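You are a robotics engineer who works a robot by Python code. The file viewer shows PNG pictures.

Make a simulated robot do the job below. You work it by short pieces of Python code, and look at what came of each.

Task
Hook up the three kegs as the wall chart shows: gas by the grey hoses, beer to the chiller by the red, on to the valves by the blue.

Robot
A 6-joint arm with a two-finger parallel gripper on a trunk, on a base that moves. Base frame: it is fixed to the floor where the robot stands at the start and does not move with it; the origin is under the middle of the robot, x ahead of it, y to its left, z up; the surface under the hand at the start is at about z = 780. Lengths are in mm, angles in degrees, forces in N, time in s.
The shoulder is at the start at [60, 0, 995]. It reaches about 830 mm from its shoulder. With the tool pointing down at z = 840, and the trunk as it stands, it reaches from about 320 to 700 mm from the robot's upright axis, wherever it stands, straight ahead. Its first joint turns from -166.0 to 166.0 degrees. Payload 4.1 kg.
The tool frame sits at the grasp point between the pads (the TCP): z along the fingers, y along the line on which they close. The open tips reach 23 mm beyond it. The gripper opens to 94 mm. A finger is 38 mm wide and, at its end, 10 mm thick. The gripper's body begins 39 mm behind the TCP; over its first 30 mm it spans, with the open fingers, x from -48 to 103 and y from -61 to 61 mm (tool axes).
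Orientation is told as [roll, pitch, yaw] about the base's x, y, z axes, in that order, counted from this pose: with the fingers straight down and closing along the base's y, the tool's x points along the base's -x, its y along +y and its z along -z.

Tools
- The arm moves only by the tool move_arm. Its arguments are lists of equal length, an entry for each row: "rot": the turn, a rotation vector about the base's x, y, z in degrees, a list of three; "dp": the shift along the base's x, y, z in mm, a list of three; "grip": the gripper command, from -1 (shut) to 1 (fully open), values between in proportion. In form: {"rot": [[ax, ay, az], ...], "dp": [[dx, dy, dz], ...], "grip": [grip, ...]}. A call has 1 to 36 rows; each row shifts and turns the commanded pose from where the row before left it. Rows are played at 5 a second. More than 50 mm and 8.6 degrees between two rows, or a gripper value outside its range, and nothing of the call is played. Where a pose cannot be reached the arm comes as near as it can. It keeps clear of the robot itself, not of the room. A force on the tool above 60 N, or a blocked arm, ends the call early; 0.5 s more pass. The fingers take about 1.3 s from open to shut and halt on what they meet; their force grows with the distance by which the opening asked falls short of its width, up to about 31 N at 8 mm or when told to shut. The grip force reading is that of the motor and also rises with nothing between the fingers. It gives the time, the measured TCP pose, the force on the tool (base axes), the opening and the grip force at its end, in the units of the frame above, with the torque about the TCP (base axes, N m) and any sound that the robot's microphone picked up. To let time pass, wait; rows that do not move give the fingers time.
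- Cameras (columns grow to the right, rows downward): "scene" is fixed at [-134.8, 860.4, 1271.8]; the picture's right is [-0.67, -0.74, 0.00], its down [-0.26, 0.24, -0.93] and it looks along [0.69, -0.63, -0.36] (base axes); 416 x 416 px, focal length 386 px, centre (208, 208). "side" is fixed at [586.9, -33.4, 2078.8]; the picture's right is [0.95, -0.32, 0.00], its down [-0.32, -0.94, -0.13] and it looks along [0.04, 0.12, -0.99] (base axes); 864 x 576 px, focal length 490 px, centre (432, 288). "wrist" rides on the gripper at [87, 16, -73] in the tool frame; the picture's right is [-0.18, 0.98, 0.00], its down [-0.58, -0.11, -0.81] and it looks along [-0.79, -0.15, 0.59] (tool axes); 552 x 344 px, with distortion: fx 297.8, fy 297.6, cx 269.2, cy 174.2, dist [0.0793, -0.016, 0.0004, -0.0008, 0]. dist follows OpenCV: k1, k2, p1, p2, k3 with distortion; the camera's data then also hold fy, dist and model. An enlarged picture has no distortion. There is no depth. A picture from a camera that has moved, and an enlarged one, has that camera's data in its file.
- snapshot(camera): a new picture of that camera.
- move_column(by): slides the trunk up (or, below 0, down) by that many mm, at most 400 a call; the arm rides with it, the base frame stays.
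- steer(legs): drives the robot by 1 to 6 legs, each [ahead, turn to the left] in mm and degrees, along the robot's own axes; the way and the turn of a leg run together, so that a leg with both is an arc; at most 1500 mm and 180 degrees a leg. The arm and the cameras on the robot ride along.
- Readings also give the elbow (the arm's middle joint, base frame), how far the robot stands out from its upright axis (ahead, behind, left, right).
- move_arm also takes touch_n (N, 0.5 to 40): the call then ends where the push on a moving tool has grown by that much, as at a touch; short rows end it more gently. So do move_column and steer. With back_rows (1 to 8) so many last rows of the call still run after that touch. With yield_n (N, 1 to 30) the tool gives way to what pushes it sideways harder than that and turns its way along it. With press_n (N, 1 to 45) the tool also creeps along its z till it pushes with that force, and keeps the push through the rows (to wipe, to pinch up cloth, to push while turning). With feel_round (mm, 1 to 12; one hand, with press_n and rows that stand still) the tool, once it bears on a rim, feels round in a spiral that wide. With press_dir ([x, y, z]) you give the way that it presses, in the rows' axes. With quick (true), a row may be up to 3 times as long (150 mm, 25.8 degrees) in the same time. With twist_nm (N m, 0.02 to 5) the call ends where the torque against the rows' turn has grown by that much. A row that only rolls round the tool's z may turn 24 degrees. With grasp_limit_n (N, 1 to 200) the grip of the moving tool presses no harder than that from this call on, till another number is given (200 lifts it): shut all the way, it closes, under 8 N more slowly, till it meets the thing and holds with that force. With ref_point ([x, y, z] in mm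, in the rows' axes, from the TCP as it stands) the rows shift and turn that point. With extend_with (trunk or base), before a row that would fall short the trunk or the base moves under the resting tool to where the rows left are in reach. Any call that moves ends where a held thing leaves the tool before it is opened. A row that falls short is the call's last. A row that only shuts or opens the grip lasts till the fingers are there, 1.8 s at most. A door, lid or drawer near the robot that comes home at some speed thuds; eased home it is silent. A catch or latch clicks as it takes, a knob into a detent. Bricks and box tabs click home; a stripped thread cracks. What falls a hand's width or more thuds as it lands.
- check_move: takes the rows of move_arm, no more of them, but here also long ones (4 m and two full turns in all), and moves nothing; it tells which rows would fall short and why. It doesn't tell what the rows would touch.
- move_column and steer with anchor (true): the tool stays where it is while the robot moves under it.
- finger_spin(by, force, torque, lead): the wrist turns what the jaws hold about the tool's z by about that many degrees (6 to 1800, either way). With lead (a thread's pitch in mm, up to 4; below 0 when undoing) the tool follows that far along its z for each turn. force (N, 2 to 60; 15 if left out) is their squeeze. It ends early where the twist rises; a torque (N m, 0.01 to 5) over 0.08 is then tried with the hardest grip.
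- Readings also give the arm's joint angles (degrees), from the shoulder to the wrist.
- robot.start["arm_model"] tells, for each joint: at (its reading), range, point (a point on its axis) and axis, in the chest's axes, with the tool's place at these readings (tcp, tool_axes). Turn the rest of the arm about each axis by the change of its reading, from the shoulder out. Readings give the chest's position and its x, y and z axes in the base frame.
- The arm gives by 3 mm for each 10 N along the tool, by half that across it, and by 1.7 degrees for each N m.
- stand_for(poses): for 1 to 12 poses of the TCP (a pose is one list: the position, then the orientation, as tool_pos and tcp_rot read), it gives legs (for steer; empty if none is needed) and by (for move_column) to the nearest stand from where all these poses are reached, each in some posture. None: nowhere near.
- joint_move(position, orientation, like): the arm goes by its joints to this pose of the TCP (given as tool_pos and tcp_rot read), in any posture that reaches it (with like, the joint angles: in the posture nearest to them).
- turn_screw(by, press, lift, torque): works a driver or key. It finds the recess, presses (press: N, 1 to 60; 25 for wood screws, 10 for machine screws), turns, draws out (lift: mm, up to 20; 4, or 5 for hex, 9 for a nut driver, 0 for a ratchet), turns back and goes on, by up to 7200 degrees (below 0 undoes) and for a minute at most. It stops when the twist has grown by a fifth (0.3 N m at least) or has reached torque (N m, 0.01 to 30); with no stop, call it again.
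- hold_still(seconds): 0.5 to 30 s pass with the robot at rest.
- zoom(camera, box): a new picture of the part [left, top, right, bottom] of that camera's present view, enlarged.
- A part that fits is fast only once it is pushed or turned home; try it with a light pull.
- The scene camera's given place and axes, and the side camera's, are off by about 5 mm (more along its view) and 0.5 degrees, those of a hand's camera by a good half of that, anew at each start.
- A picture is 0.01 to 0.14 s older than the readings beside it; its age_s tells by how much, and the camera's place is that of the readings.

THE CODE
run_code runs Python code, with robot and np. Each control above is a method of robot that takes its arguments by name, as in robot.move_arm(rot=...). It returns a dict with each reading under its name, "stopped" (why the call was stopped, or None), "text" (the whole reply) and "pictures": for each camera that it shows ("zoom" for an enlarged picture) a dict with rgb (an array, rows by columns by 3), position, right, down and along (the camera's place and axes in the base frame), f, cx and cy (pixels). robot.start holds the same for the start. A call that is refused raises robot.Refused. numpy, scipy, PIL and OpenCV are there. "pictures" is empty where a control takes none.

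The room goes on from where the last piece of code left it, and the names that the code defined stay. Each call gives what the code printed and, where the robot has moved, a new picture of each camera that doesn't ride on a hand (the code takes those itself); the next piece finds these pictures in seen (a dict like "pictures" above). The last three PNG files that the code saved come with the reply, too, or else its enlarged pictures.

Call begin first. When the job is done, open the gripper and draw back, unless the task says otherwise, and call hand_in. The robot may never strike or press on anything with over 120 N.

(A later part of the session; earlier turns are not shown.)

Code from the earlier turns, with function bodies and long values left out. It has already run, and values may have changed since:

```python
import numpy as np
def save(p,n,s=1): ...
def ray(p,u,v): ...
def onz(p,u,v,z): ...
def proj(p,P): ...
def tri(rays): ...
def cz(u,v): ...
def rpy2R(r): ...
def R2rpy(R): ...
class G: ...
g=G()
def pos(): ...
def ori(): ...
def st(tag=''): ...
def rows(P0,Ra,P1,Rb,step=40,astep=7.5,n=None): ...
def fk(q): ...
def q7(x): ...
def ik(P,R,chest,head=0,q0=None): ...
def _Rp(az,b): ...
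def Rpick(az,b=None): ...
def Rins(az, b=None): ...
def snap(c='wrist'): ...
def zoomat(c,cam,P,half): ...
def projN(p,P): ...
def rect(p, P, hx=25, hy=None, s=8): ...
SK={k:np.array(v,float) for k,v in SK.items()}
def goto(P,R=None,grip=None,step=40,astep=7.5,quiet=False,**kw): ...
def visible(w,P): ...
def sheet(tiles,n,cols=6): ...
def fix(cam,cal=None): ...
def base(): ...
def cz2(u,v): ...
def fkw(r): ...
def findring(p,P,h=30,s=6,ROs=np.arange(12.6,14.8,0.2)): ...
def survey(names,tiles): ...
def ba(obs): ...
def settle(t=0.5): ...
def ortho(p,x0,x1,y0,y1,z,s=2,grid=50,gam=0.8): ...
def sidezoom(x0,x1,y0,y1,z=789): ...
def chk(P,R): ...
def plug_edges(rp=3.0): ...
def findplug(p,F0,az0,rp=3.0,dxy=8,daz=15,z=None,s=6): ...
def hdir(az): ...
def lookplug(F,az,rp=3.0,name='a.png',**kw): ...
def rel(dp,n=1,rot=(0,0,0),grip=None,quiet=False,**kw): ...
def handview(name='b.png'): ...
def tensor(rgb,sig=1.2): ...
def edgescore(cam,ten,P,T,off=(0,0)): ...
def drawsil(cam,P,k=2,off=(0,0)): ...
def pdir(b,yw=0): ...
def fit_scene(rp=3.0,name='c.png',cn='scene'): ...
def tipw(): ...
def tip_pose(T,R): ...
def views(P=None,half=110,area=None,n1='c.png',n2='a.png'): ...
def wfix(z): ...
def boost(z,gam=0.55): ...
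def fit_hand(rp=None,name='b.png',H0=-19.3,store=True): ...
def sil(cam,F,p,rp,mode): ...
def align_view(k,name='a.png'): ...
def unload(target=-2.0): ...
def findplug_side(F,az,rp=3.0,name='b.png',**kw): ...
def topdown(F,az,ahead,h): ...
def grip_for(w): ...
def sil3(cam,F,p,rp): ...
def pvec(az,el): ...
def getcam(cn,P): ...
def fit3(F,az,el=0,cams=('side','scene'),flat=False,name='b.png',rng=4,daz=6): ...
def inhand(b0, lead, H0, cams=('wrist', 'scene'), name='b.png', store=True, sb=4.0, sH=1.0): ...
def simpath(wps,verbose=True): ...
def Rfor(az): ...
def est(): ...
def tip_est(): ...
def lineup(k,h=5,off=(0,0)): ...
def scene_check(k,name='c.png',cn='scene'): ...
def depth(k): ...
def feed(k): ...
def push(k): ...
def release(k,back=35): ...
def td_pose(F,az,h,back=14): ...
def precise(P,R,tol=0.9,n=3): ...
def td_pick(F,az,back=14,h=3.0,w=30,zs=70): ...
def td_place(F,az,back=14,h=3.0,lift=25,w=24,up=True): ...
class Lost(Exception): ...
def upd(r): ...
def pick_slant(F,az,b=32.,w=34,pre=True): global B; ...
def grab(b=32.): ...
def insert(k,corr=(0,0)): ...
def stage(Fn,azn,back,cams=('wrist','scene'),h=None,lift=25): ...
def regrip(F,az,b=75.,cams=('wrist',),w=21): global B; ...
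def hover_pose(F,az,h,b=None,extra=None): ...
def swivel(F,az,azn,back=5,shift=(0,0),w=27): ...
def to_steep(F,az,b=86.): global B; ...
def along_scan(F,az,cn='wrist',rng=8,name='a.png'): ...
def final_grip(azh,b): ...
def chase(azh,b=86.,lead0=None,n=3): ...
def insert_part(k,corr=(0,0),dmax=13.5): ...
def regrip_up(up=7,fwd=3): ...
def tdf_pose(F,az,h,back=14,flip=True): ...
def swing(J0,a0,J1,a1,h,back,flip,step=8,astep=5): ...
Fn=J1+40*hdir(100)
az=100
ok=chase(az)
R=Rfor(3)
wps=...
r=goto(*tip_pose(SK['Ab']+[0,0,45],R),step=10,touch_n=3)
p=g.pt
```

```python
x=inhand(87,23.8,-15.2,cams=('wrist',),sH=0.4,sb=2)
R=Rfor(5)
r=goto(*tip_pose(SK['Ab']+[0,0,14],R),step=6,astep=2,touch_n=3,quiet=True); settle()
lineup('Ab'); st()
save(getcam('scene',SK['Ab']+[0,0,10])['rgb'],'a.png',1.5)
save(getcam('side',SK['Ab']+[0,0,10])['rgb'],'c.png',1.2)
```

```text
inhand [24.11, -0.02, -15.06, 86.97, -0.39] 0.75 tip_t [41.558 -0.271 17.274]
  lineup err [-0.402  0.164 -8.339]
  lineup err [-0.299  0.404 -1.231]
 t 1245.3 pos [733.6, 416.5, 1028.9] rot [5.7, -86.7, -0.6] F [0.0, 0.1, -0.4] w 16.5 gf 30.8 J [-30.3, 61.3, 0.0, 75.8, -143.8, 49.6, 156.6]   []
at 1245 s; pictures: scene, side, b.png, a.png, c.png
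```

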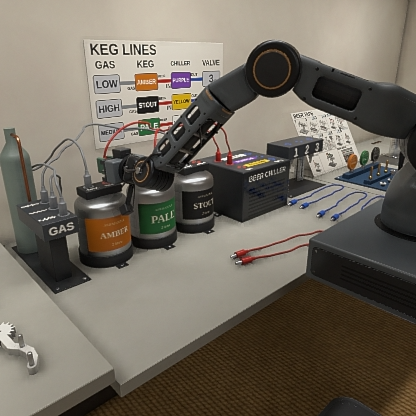

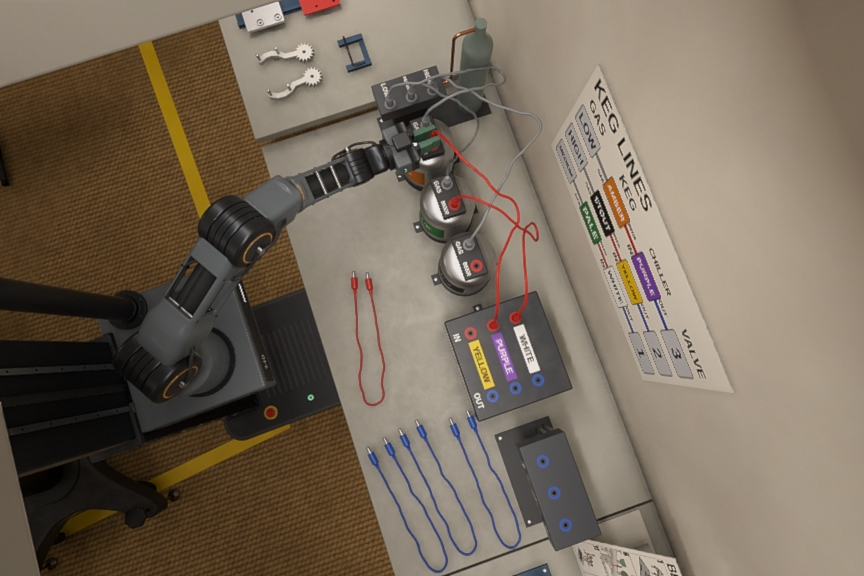

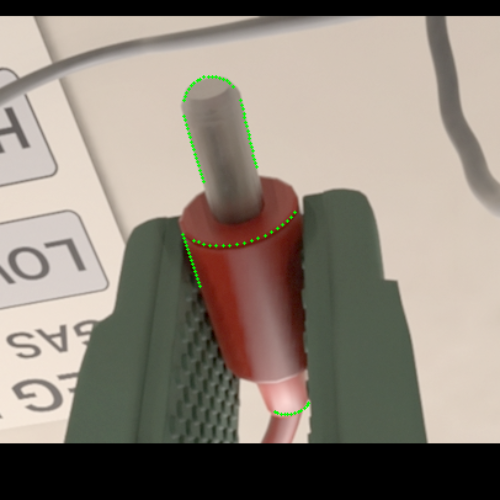

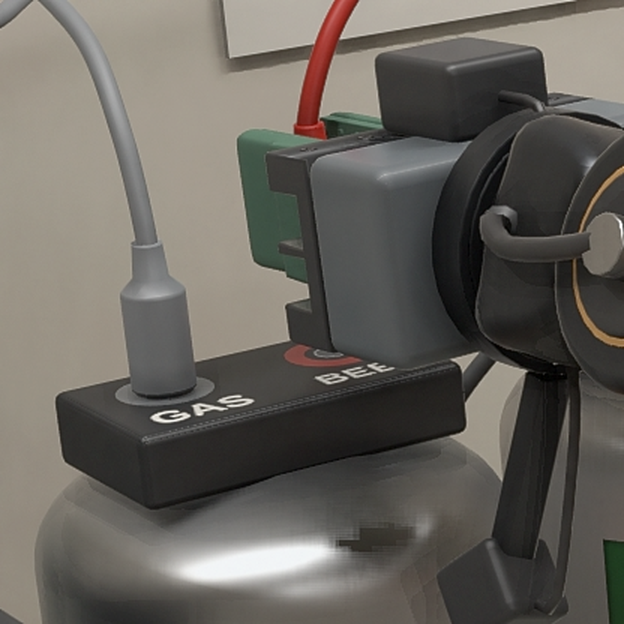

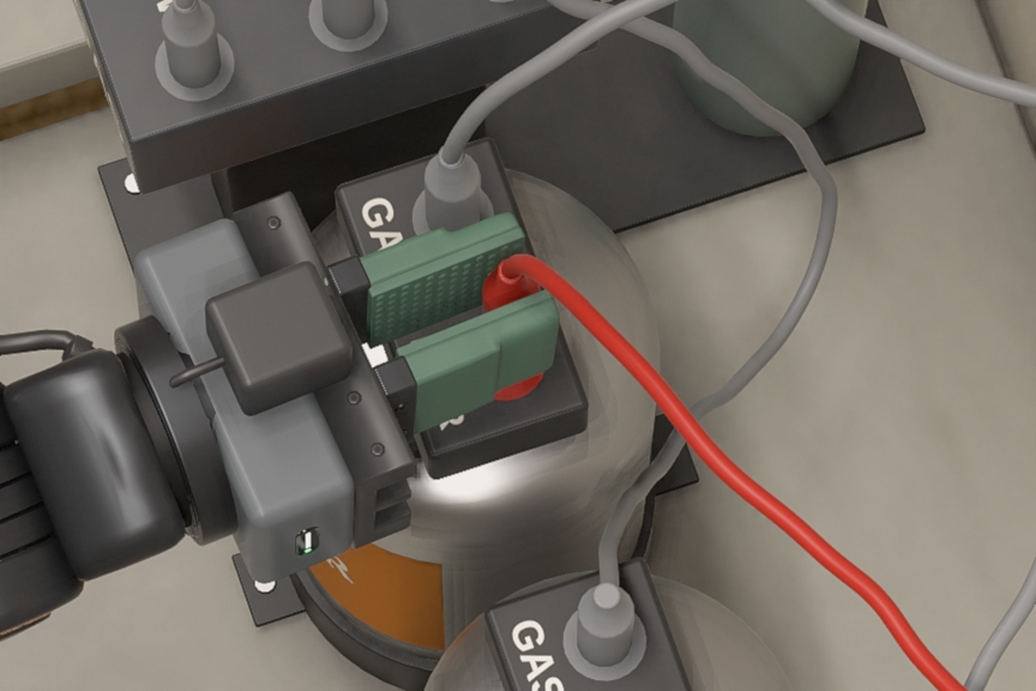

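```python
ok=insert('Ab',(0,0))
save(getcam('scene',SK['Ab']+[-30,0,-10])['rgb'],'a.png',1.5)
if ok: release('Ab')
save(getcam('scene',SK['Ab']+[0,0,10])['rgb'],'b.png',1.5)
```

```text
entry 2.2 [-1.0, 0.1, 0.4]
   d 3.1 [-0.9, 0.4, 3.3];   d 6.6 [-4.0, 1.1, 3.3];   d 7.8 [-1.1, 3.4, 3.4];   d 10.0 [0.1, 0.4, 2.6];   d 12.7 [-1.6, 0.8, 2.5];   d 13.0 [0.1, 0.7, 3.1];   d 13.6 [-3.0, -1.7, 5.3];   d 14.5 [-0.9, -0.5, 8.1];   d 15.4 [-1.8, 0.0, 10.5];   d 16.0 [-1.7, -0.5, 11.2];   d 16.6 [-1.2, -0.7, 14.2];  !! heard: snap
   d 19.1 [-0.6, -0.1, 9.7];   d 19.4 [-1.4, 0.3, 10.0];   d 19.4 [-0.3, 0.2, 12.6];   d 19.9 [-0.6, -1.7, 13.9];
snap True depth 19.9
pull [2.4, 1.8, -2.3] tip [746.833 417.548 961.595]
depth under pull 19.7
released t 1273.3 pos [684.8, 413.8, 1023.8] rot [6.8, -86.7, -1.5] F [0.1, 0.2, 0.6] w 31.2 gf 0.1 J [-32.9, 56.1, 0.0, 88.5, -144.1, 56.6, 160.5]   []
at 1273 s; pictures: scene, side, a.png, b.png
```

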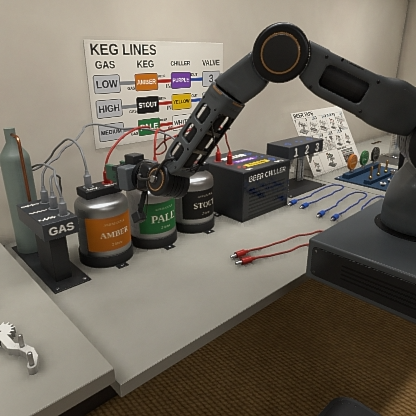

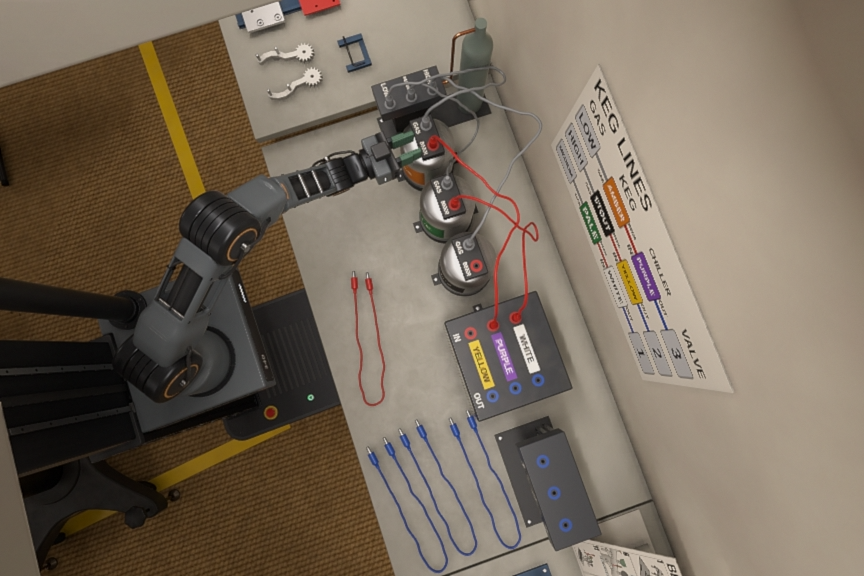

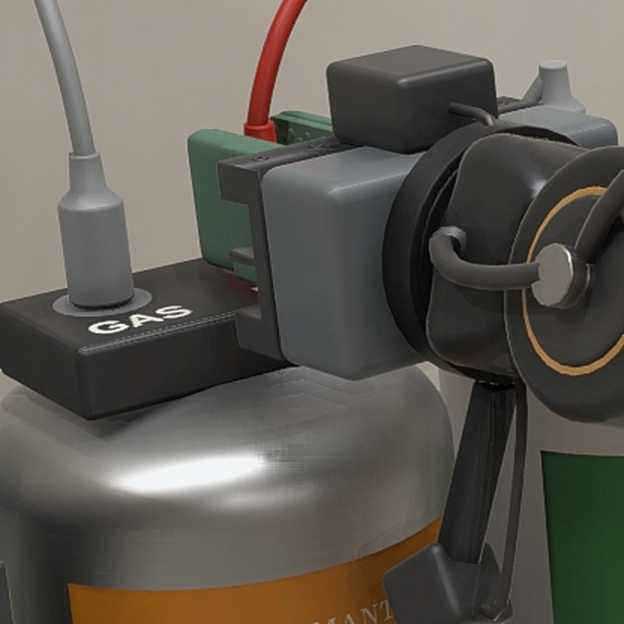

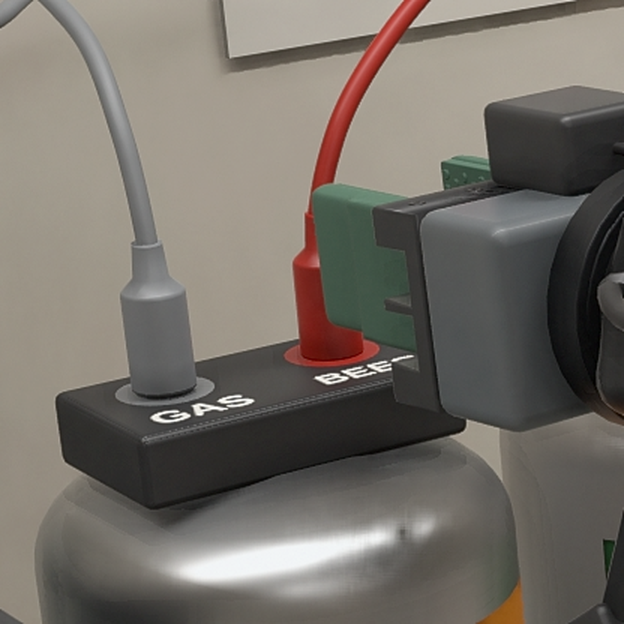

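```python
wps=[([630,410,1070],Rins(-5,86)),([570,400,1130],Rins(-10,55)),([520,380,1100],Rins(-20,10))]
print(simpath(wps))
for w in wps: goto(*w,step=25,astep=5,quiet=True)
settle(); st()
F,az,_=fit3([491,198,789],85,cams=('side',),flat=True,rng=4,daz=5)
B=32.
wps=[([500,260,1020],Rpick(az+20,80)),([495,190,950],Rpick(az,50)),hover_pose(F,az,80,32),hover_pose(F,az,0,32)]
print(simpath(wps))
for w in wps[:3]: r=goto(*w,step=25,astep=6,quiet=True,grip=grip_for(30))
F,az=pick_slant(F,az,w=30)
save(snap(),'b.png',1.5)
```

```text
wp [ 630.  410. 1070.] q [ -39.503   46.172    0.      97.807 -125.8     62.414  151.434] maxstep 9 err 0.0 min|j6| 59
  wp [ 570.  400. 1130.] q [-41.698  25.859   0.    101.78  -76.711  42.444 109.824] maxstep 16 err 0.0 min|j6| 42
  wp [ 520.  380. 1100.] q [-33.515  26.789   0.     92.177  -9.939  55.67   60.344] maxstep 13 err 0.0 min|j6| 41
True
 t 1279.4 pos [519.0, 380.3, 1100.3] rot [0.0, -10.0, -19.9] F [0.2, -0.4, 0.1] w 31.2 gf 0.0 J [-33.5, 26.8, 0.0, 92.1, -9.9, 55.7, 60.2]   []
fit3 [491.541 199.098 789.   ] az 80.3 el 0.0 score 0.8
  wp [ 500.  260. 1020.] q [-14.468  25.41    0.    110.239  14.332  44.22   85.528] maxstep 5 err 0.0 min|j6| 44
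  wp [495. 190. 950.] q [  6.608  35.377   0.    120.098  67.177  44.015  36.511] maxstep 14 err 0.0 min|j6| 39
  wp [486.162 167.783 888.301] q [ 15.611  52.781   0.    114.885  78.328  59.706  14.265] maxstep 13 err 0.0 min|j6| 51
  wp [486.162 167.783 808.301] q [ 15.612  66.984   0.    106.126  81.521  58.753   8.026] maxstep 7 err 0.0 min|j6| 59
True
fit3 [489.616 198.939 789.   ] az 82.4 el 0.0 score 0.77
fit3 [490.369 199.651 789.   ] az 82.5 el 0.0 score 0.78
down t 1293.5 pos [486.0, 169.7, 808.9] rot [-0.1, 57.6, -97.5] F [0.2, 0.7, -0.1] w 29.7 gf 0.1 J [15.2, 66.9, 0.0, 105.0, 78.8, 58.9, 9.5]   []
at 1293 s; pictures: scene, side, a.png, b.png
```

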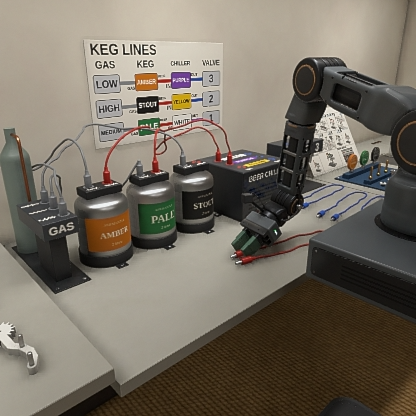

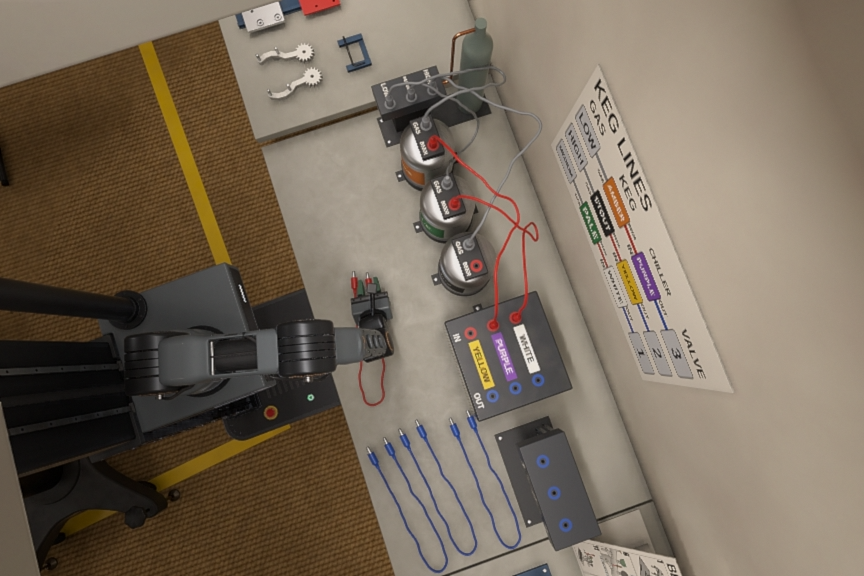

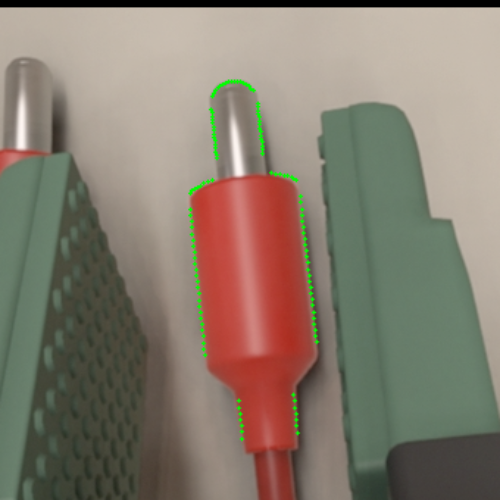

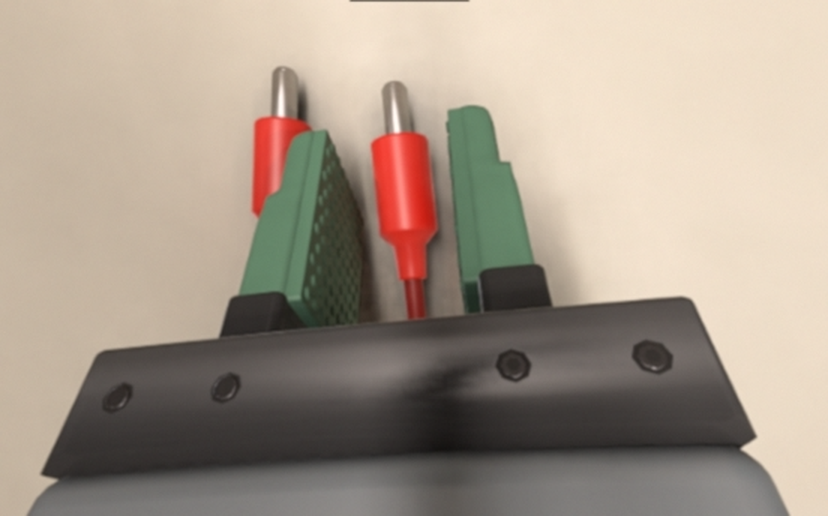

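```python
grab(); st()
x=inhand(32,31.8,-19.3)
wps=[([520,130,1000],Rpick(90,32)),([550,90,1130],Rpick(115,75)),([600,30,1130],Rins(-45,25))]
print(simpath(wps))
for w in wps: goto(*w,step=12,astep=4,quiet=True)
settle(); st()
z=robot.zoom(camera='scene',box=[160,70,370,280])['pictures']['zoom']; save(z['rgb'],'a.png',1.8)
```

```text
closed t 1295.2 pos [486.0, 169.8, 808.8] rot [-0.1, 57.6, -97.5] F [-0.7, -0.7, -0.6] w 16.1 gf 30.7 J [15.2, 67.0, 0.0, 105.0, 78.8, 58.8, 9.5]   []
 t 1297.9 pos [486.8, 169.8, 838.2] rot [-0.1, 57.6, -97.5] F [0.4, 0.1, 0.6] w 16.6 gf 31.3 J [15.1, 61.7, 0.0, 108.5, 77.9, 59.2, 11.4]   []
inhand [31.41, -0.07, -19.65, 33.67, -0.55, -1.14, 0.62] 0.75 tip_t [10.557 -0.414 52.003]
  wp [ 520.  130. 1000.] q [ 18.75   40.777   0.    106.113  58.379  72.089  33.253] maxstep 6 err 0.0 min|j6| 61
  wp [ 550.   90. 1130.] q [ 9.129 23.967  0.    91.647 13.185 73.002 52.648] maxstep 8 err 0.0 min|j6| 70
  wp [ 600.   30. 1130.] q [  5.185  20.306   0.     98.978 -23.76   43.956  56.22 ] maxstep 9 err 0.0 min|j6| 44
True
 t 1308.1 pos [599.4, 31.2, 1126.2] rot [0.1, -24.8, -44.9] F [1.3, -0.2, -0.9] w 16.3 gf 31.0 J [5.4, 20.5, 0.0, 99.2, -23.4, 43.4, 55.9]   []
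at 1308 s; pictures: scene, side, b.png, a.png
```

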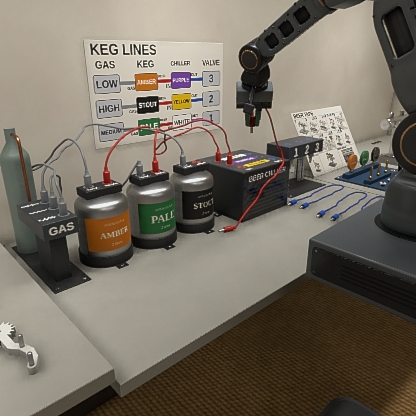

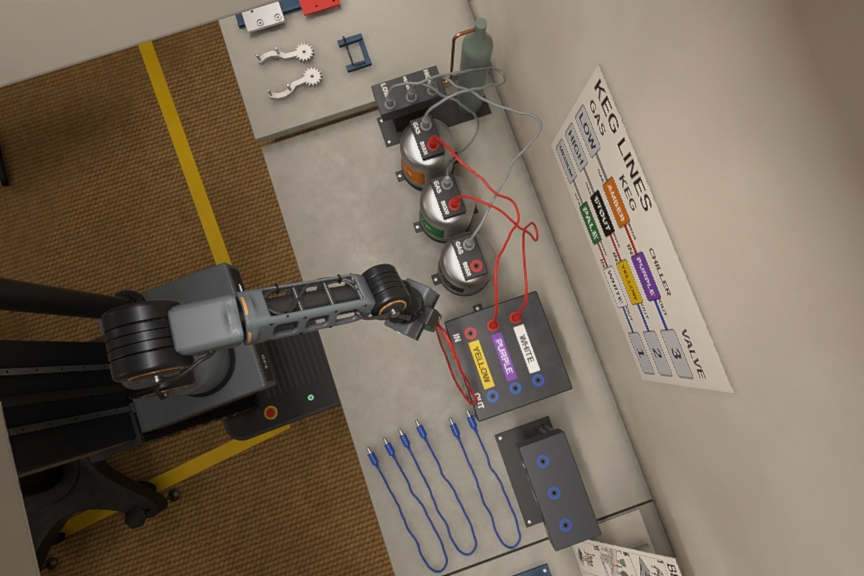

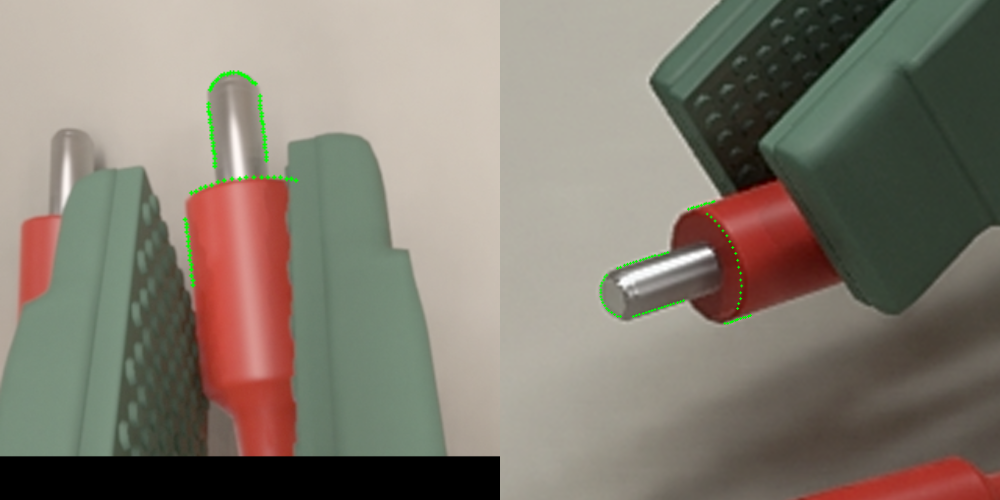

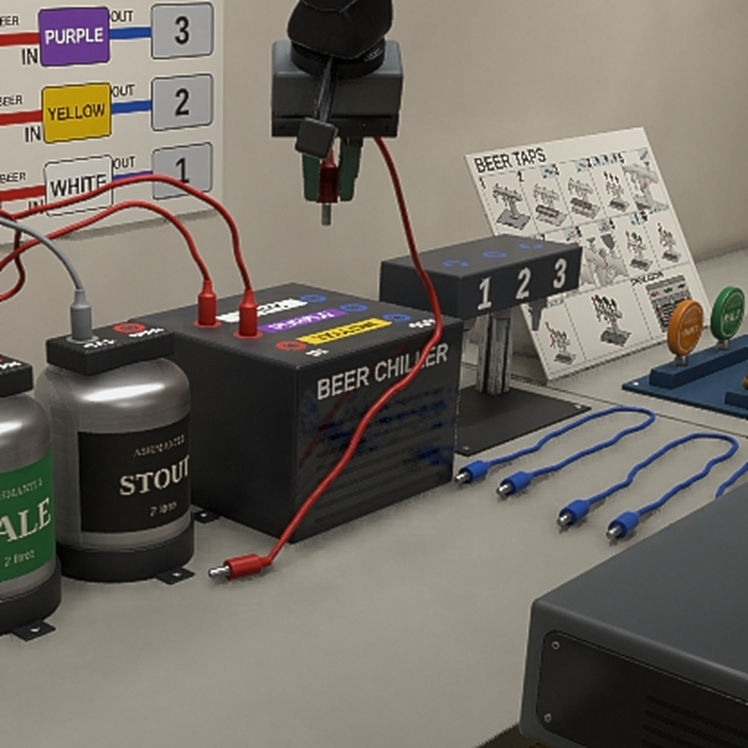

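```python
R=Rfor(-10)
wps=[tip_pose(SK['Yi']+[-15,0,100],Rfor(-25)),tip_pose(SK['Yi']+[0,0,50],R),tip_pose(SK['Yi']+[0,0,-19],R)]
print(simpath(wps))
for w in wps[:2]: goto(*w,step=10,astep=3,quiet=True)
settle(); st()
x=inhand(34,31.4,-19.6)
p=g.pt; print('margin',g.Ft@p-(19*p[0]+23*p[2]))
R=Rfor(-10)
goto(*tip_pose(SK['Yi']+[0,0,14],R),step=8,astep=2,touch_n=3,quiet=True); settle()
lineup('Yi'); align_view('Yi'); e=scene_check('Yi'); st()
```

```text
wp [ 653.02   -17.621 1099.135] q [ 12.304  27.696   0.     95.953 -18.164  24.484  28.888] maxstep 16 err 0.0 min|j6| 24
  wp [ 666.461  -22.615 1049.135] q [ 15.57   34.281   0.     94.847   8.862  17.475 -11.463] maxstep 23 err 0.0 min|j6| 17
  wp [666.461 -22.615 980.135] q [ 15.571  41.957   0.     95.539  16.645   9.294 -19.444] maxstep 5 err 0.0 min|j6| 9
True
 t 1312.5 pos [666.9, -24.5, 1049.4] rot [1.1, -33.3, -10.5] F [0.0, 0.5, -0.2] w 16.4 gf 30.5 J [15.8, 34.5, 0.0, 94.1, 9.4, 18.3, -11.9]   []
inhand [30.47, -0.09, -19.33, 32.92, -0.06, 0.27, 0.27] 0.67 tip_t [10.691 -0.132 51.61 ]
margin 1.2029178810689771
  lineup err [ 0.238  0.363 -8.185]
  lineup err [ 0.058  0.109 -0.507]
ring [687.078 -26.15  950.   ] 0.8 13.6 by size [682.84  -24.823 952.288] known [686.209 -26.036 950.   ] tip [686.151 -26.145 955.507]
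scene: socket minus tip (right,down) mm [ 0.23 -0.69] ring 0.49 pin 0.84
 t 1316.7 pos [667.4, -22.4, 1005.1] rot [0.0, -32.9, -10.1] F [0.0, -0.8, -0.8] w 16.4 gf 30.8 J [15.3, 39.5, 0.0, 94.6, 8.7, 13.3, -11.5]   []
at 1317 s; pictures: scene, side, b.png, a.png, c.png
```

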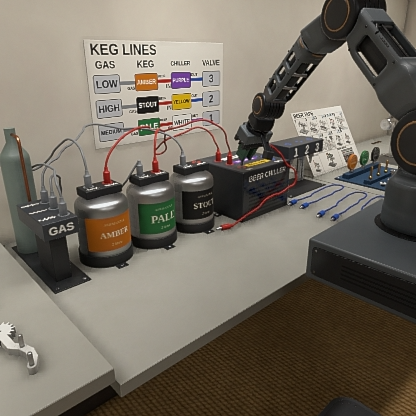

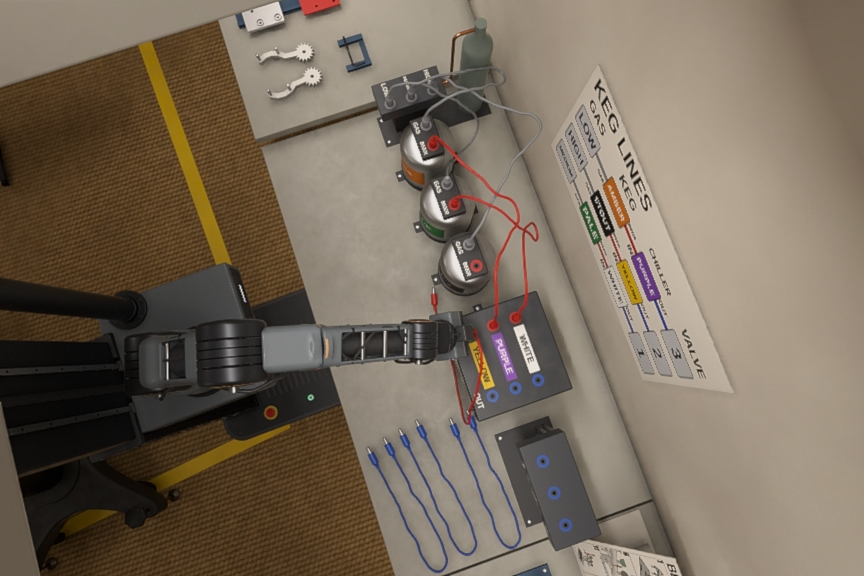

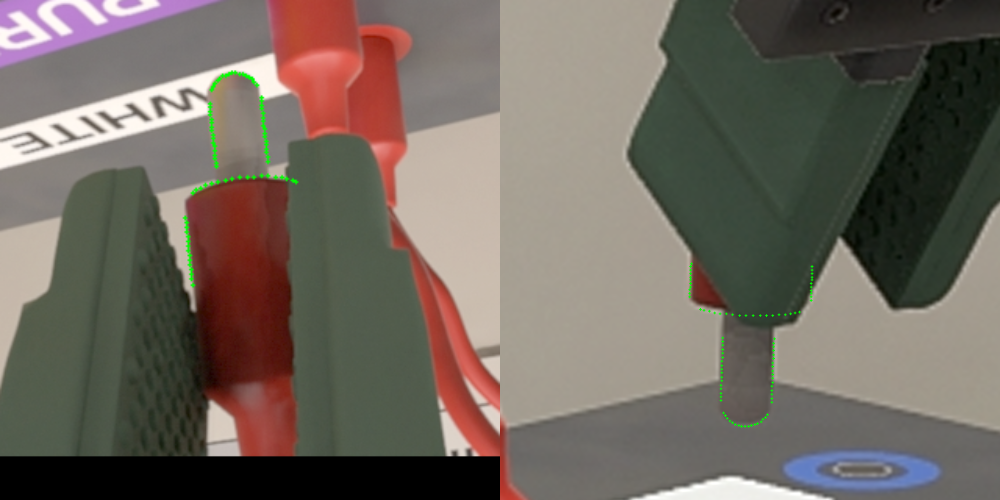

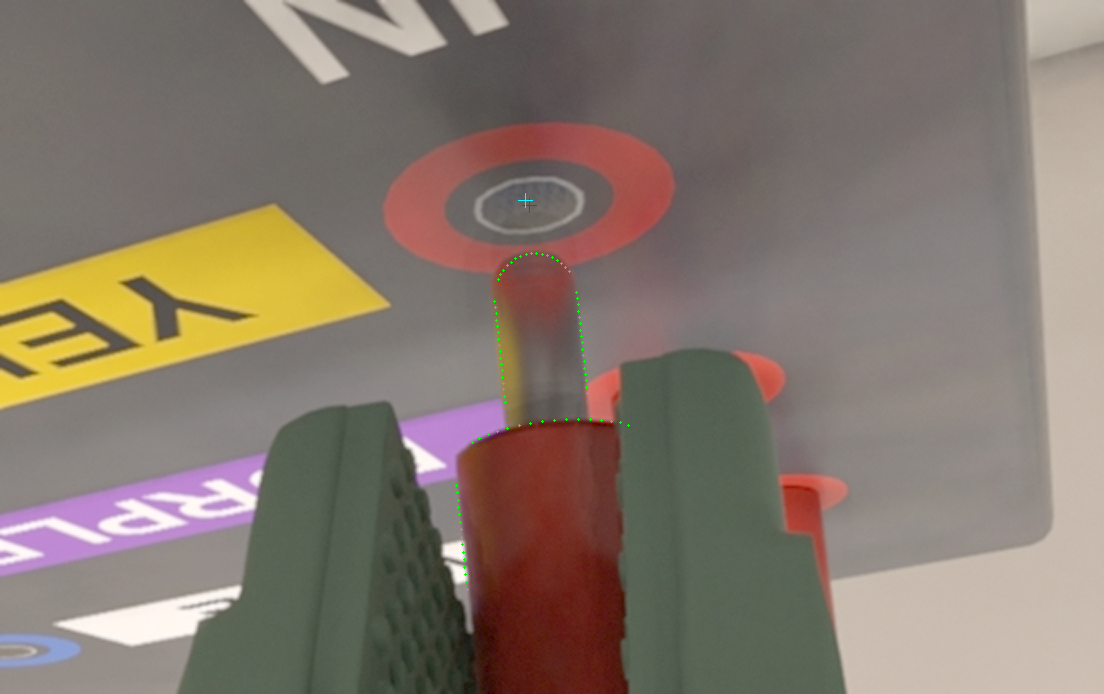

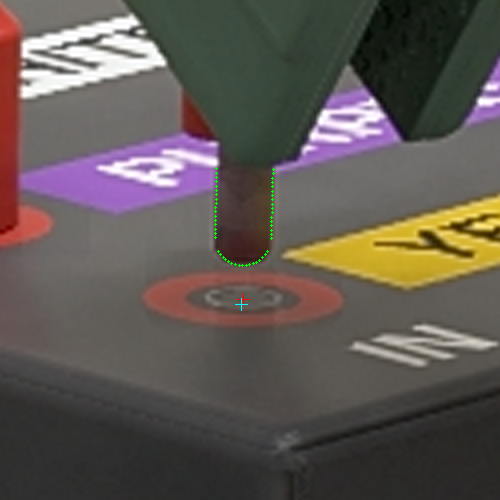

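```python
ok=insert('Yi',(0.2,0))
save(boost(zoomat('wrist',snap(),SK['Yi']+[0,0,8],70))['rgb'],'b.png',1.2)
```

```text
entry 2.5 [-1.2, 0.1, 0.7]
   d 3.0 [-2.9, 1.8, 3.9];   d 5.1 [-2.5, 1.3, 1.7];   d 5.7 [-1.1, 2.1, 2.2];   d 9.5 [-2.1, 1.2, 2.7];   d 10.3 [0.8, 0.4, 3.0];   d 12.2 [-1.0, -0.5, 3.6];   d 12.3 [-1.4, 1.0, 6.3];   d 12.4 [0.5, -0.4, 8.8];   d 13.4 [-1.2, 0.7, 10.8];   d 14.6 [-1.0, 0.9, 12.4];  !! heard: snap
   d 17.4 [-2.2, 0.5, 9.8];   d 18.5 [1.6, -0.7, 9.4];   d 18.5 [-1.3, 2.0, 11.5];   d 18.4 [-0.1, 0.9, 11.8];   d 18.6 [-2.2, 2.0, 15.9];
snap True depth 18.6
at 1336 s; pictures: scene, side, b.png
```

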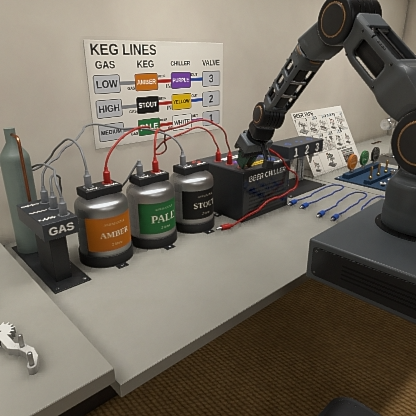

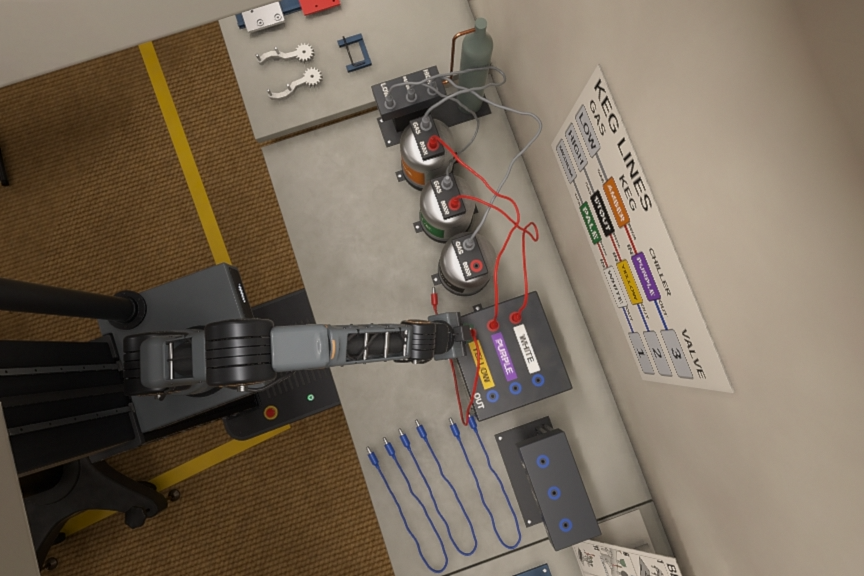

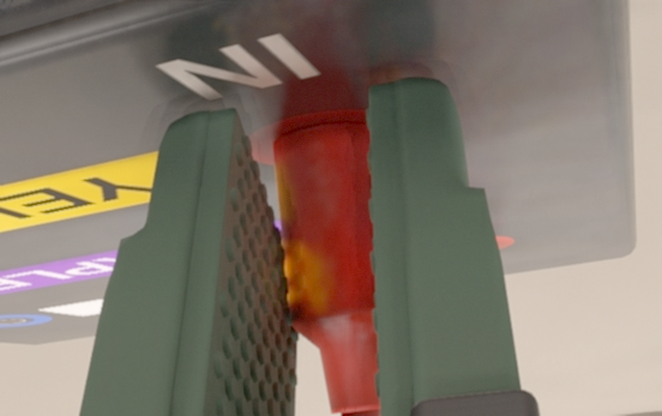

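```python
release('Yi')
wps=[([590,20,1080],Rins(-15,28)),([520,280,1080],Rins(-30,5))]
for w in wps: goto(*w,step=20,astep=5,quiet=True)
settle(); st()
im=ortho(sidezoom(420,800,-320,220),420,800,-320,220,789,2.0,50); save(im,'a.png')
z=robot.zoom(camera='scene',box=[190,120,330,260])['pictures']['zoom']; save(z['rgb'],'b.png',2)
```

```text
pull [-0.8, -0.8, -2.2] tip [685.282 -25.746 932.227]
depth under pull 18.6
released t 1344.0 pos [620.7, -12.0, 998.3] rot [-0.3, -32.9, -10.0] F [0.6, 0.7, 0.0] w 32.0 gf 0.0 J [15.5, 33.5, 0.0, 107.0, 16.4, 6.7, -19.5]   []
 t 1349.2 pos [521.8, 280.2, 1082.2] rot [-0.2, -4.8, -30.5] F [0.0, -0.2, 0.0] w 32.0 gf 0.0 J [-21.4, 22.3, 0.0, 102.0, -5.0, 53.1, 56.5]   []
at 1349 s; pictures: scene, side, a.png, b.png
```

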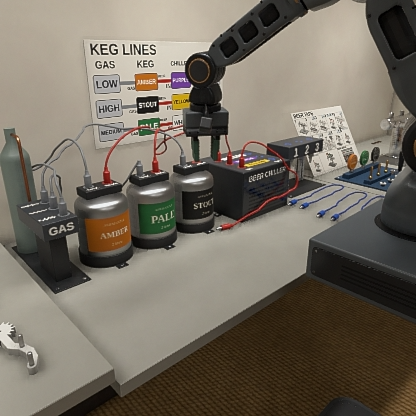

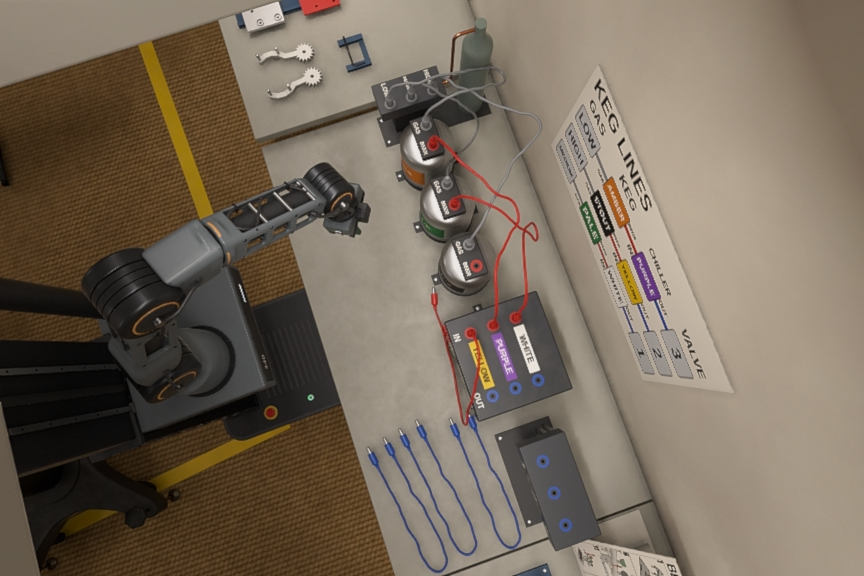

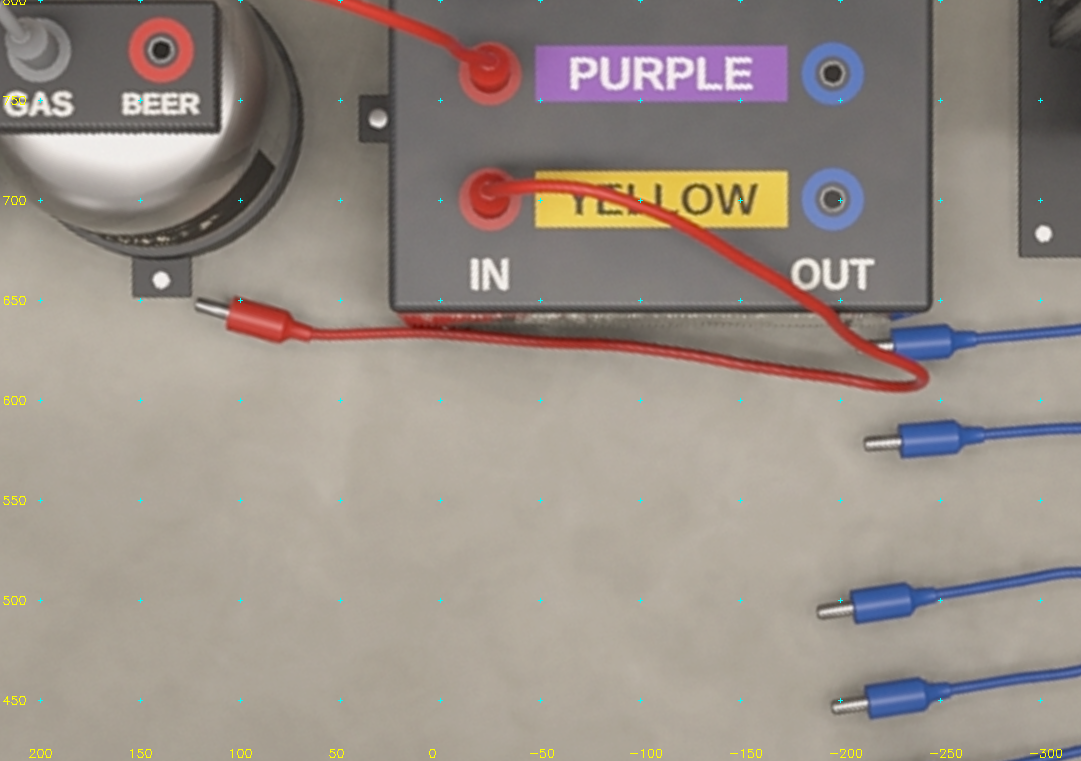

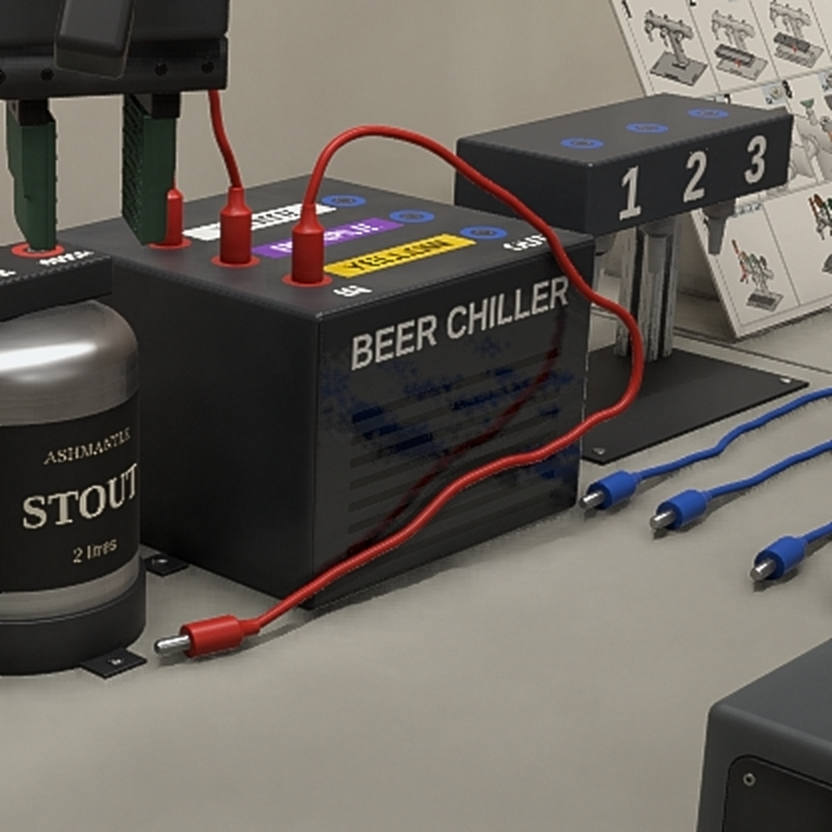

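```python
F,az,_=fit3([644,105,789],75,cams=('side',),flat=True,rng=4,daz=5)
Rt=Rpick(100,90); P0=np.array([630,77,803.])
goto([540,140,1050],Rt,step=25,quiet=True,grip=grip_for(56))
goto(P0+[-25,0,190],Rt,step=20,quiet=True)
r=goto(P0+[-10,0,110],Rt,step=8,quiet=True,touch_n=2.5); assert not r['stopped']
r=goto(P0+[0,0,30],Rt,step=6,quiet=True,touch_n=2.5); settle(); st()
save(snap(),'a.png',1.5)
z=robot.zoom(camera='scene',box=[170,130,300,260])['pictures']['zoom']; save(z['rgb'],'c.png',2)
```

```text
fit3 [643.814 105.524 789.   ] az 75.0 el 0.0 score 0.84
 t 1360.5 pos [630.0, 79.0, 832.7] rot [-0.3, 0.0, -80.2] F [0.3, 0.0, -0.3] w 55.8 gf 0.2 J [5.1, 64.0, 0.0, 76.6, 0.0, 39.5, 76.8]   []
at 1361 s; pictures: scene, side, b.png, a.png, c.png
```

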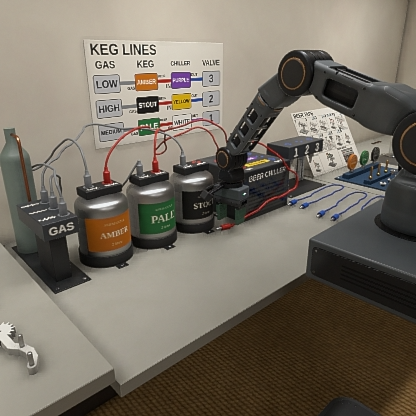

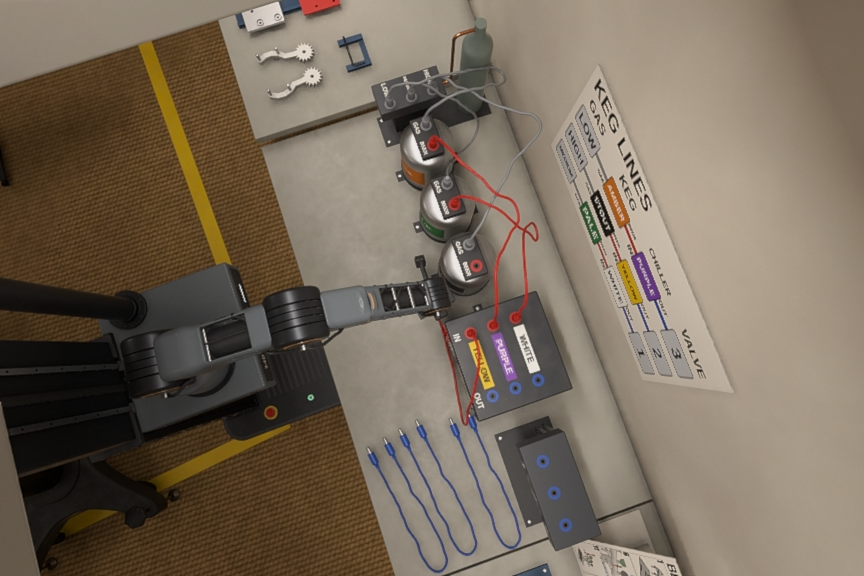

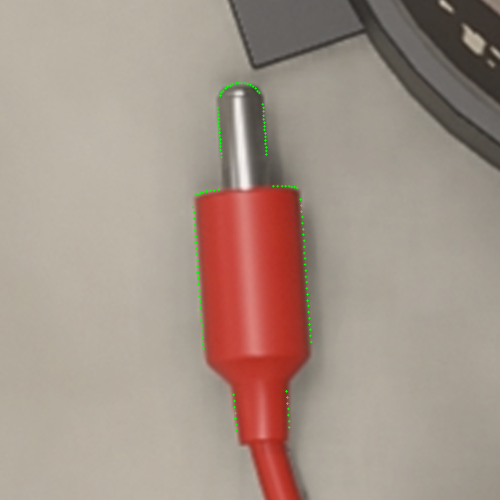

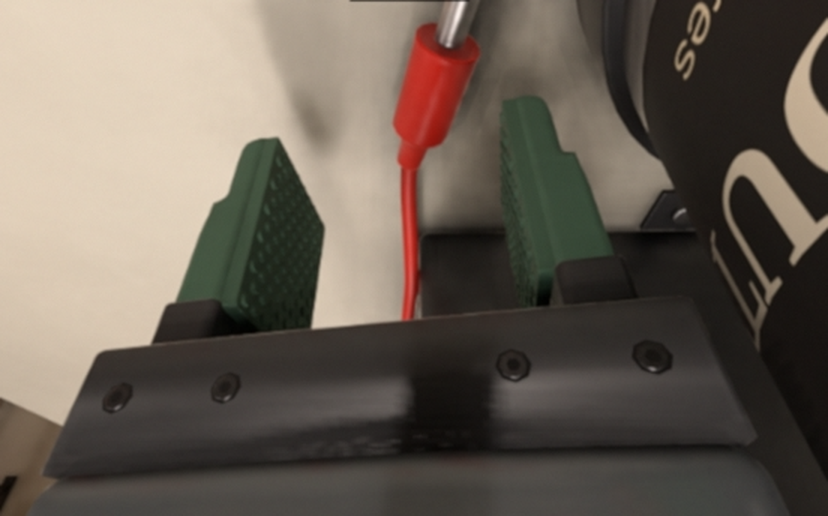

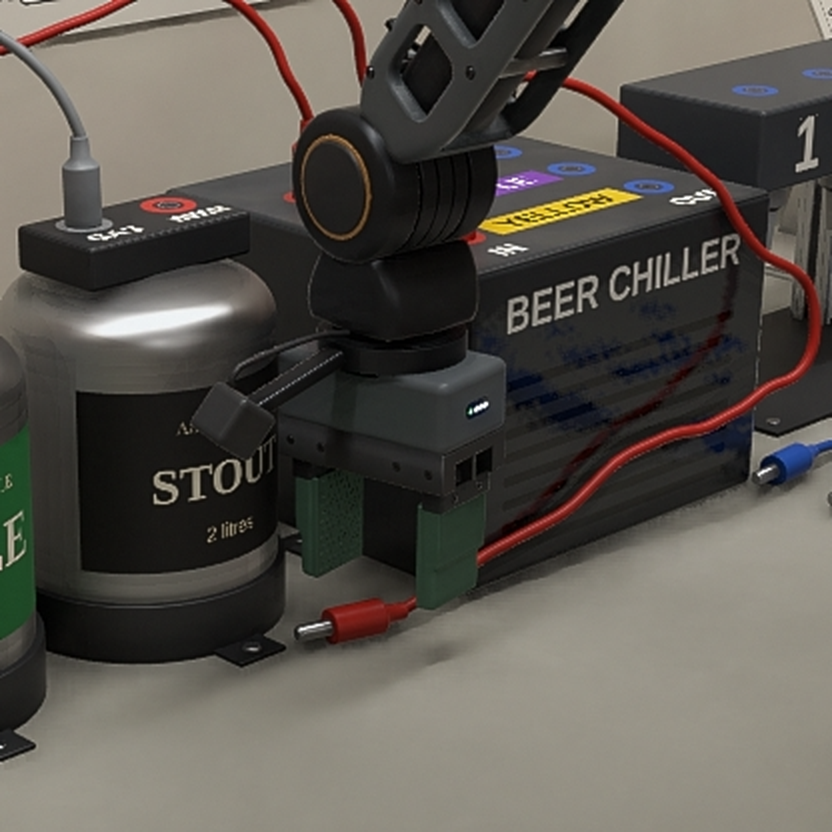

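```python
r=goto(P0+[0,0,1.5],Rt,step=3,quiet=True,touch_n=2.5); settle(); st()
assert pos()[2]<807
rel([0,0,0],grip=grip_for(36),quiet=True); settle(0.5)
rel([0,0,0],grip=grip_for(24),quiet=True); settle(0.5); a=snap()
rel([-4,2,0],n=2,quiet=True)
rel([0,0,0],grip=-1,quiet=True); settle(); st('closed'); b=snap()
rel([0,0,3],n=2,quiet=True)
rel([-55,-8,0],n=11,quiet=True); settle()
rel([0,0,-3],n=3,touch_n=2.5,quiet=True)
rel([0,0,0],grip=grip_for(22),quiet=True); settle(1.5); st()
save(np.hstack([a['rgb'],b['rgb'],snap()['rgb']]),'b.png',1)
```

```text
t 1363.5 pos [630.9, 77.7, 805.9] rot [-0.1, 0.1, -80.1] F [-0.6, 0.0, -0.8] w 55.8 gf 0.1 J [5.3, 68.0, 0.0, 74.1, 0.3, 37.9, 76.0]   []
closed t 1368.0 pos [626.1, 78.9, 804.8] rot [0.0, 0.1, -80.1] F [-0.9, 0.1, 0.0] w 16.5 gf 30.7 J [5.1, 67.4, 0.0, 75.7, 0.3, 37.0, 76.2]   []
 t 1375.3 pos [570.9, 70.4, 805.1] rot [-0.1, 0.1, -80.0] F [0.0, -0.1, -0.5] w 21.6 gf 0.1 J [6.5, 60.9, 0.0, 91.3, 0.4, 27.9, 74.7]   []
at 1375 s; pictures: scene, side, b.png
```

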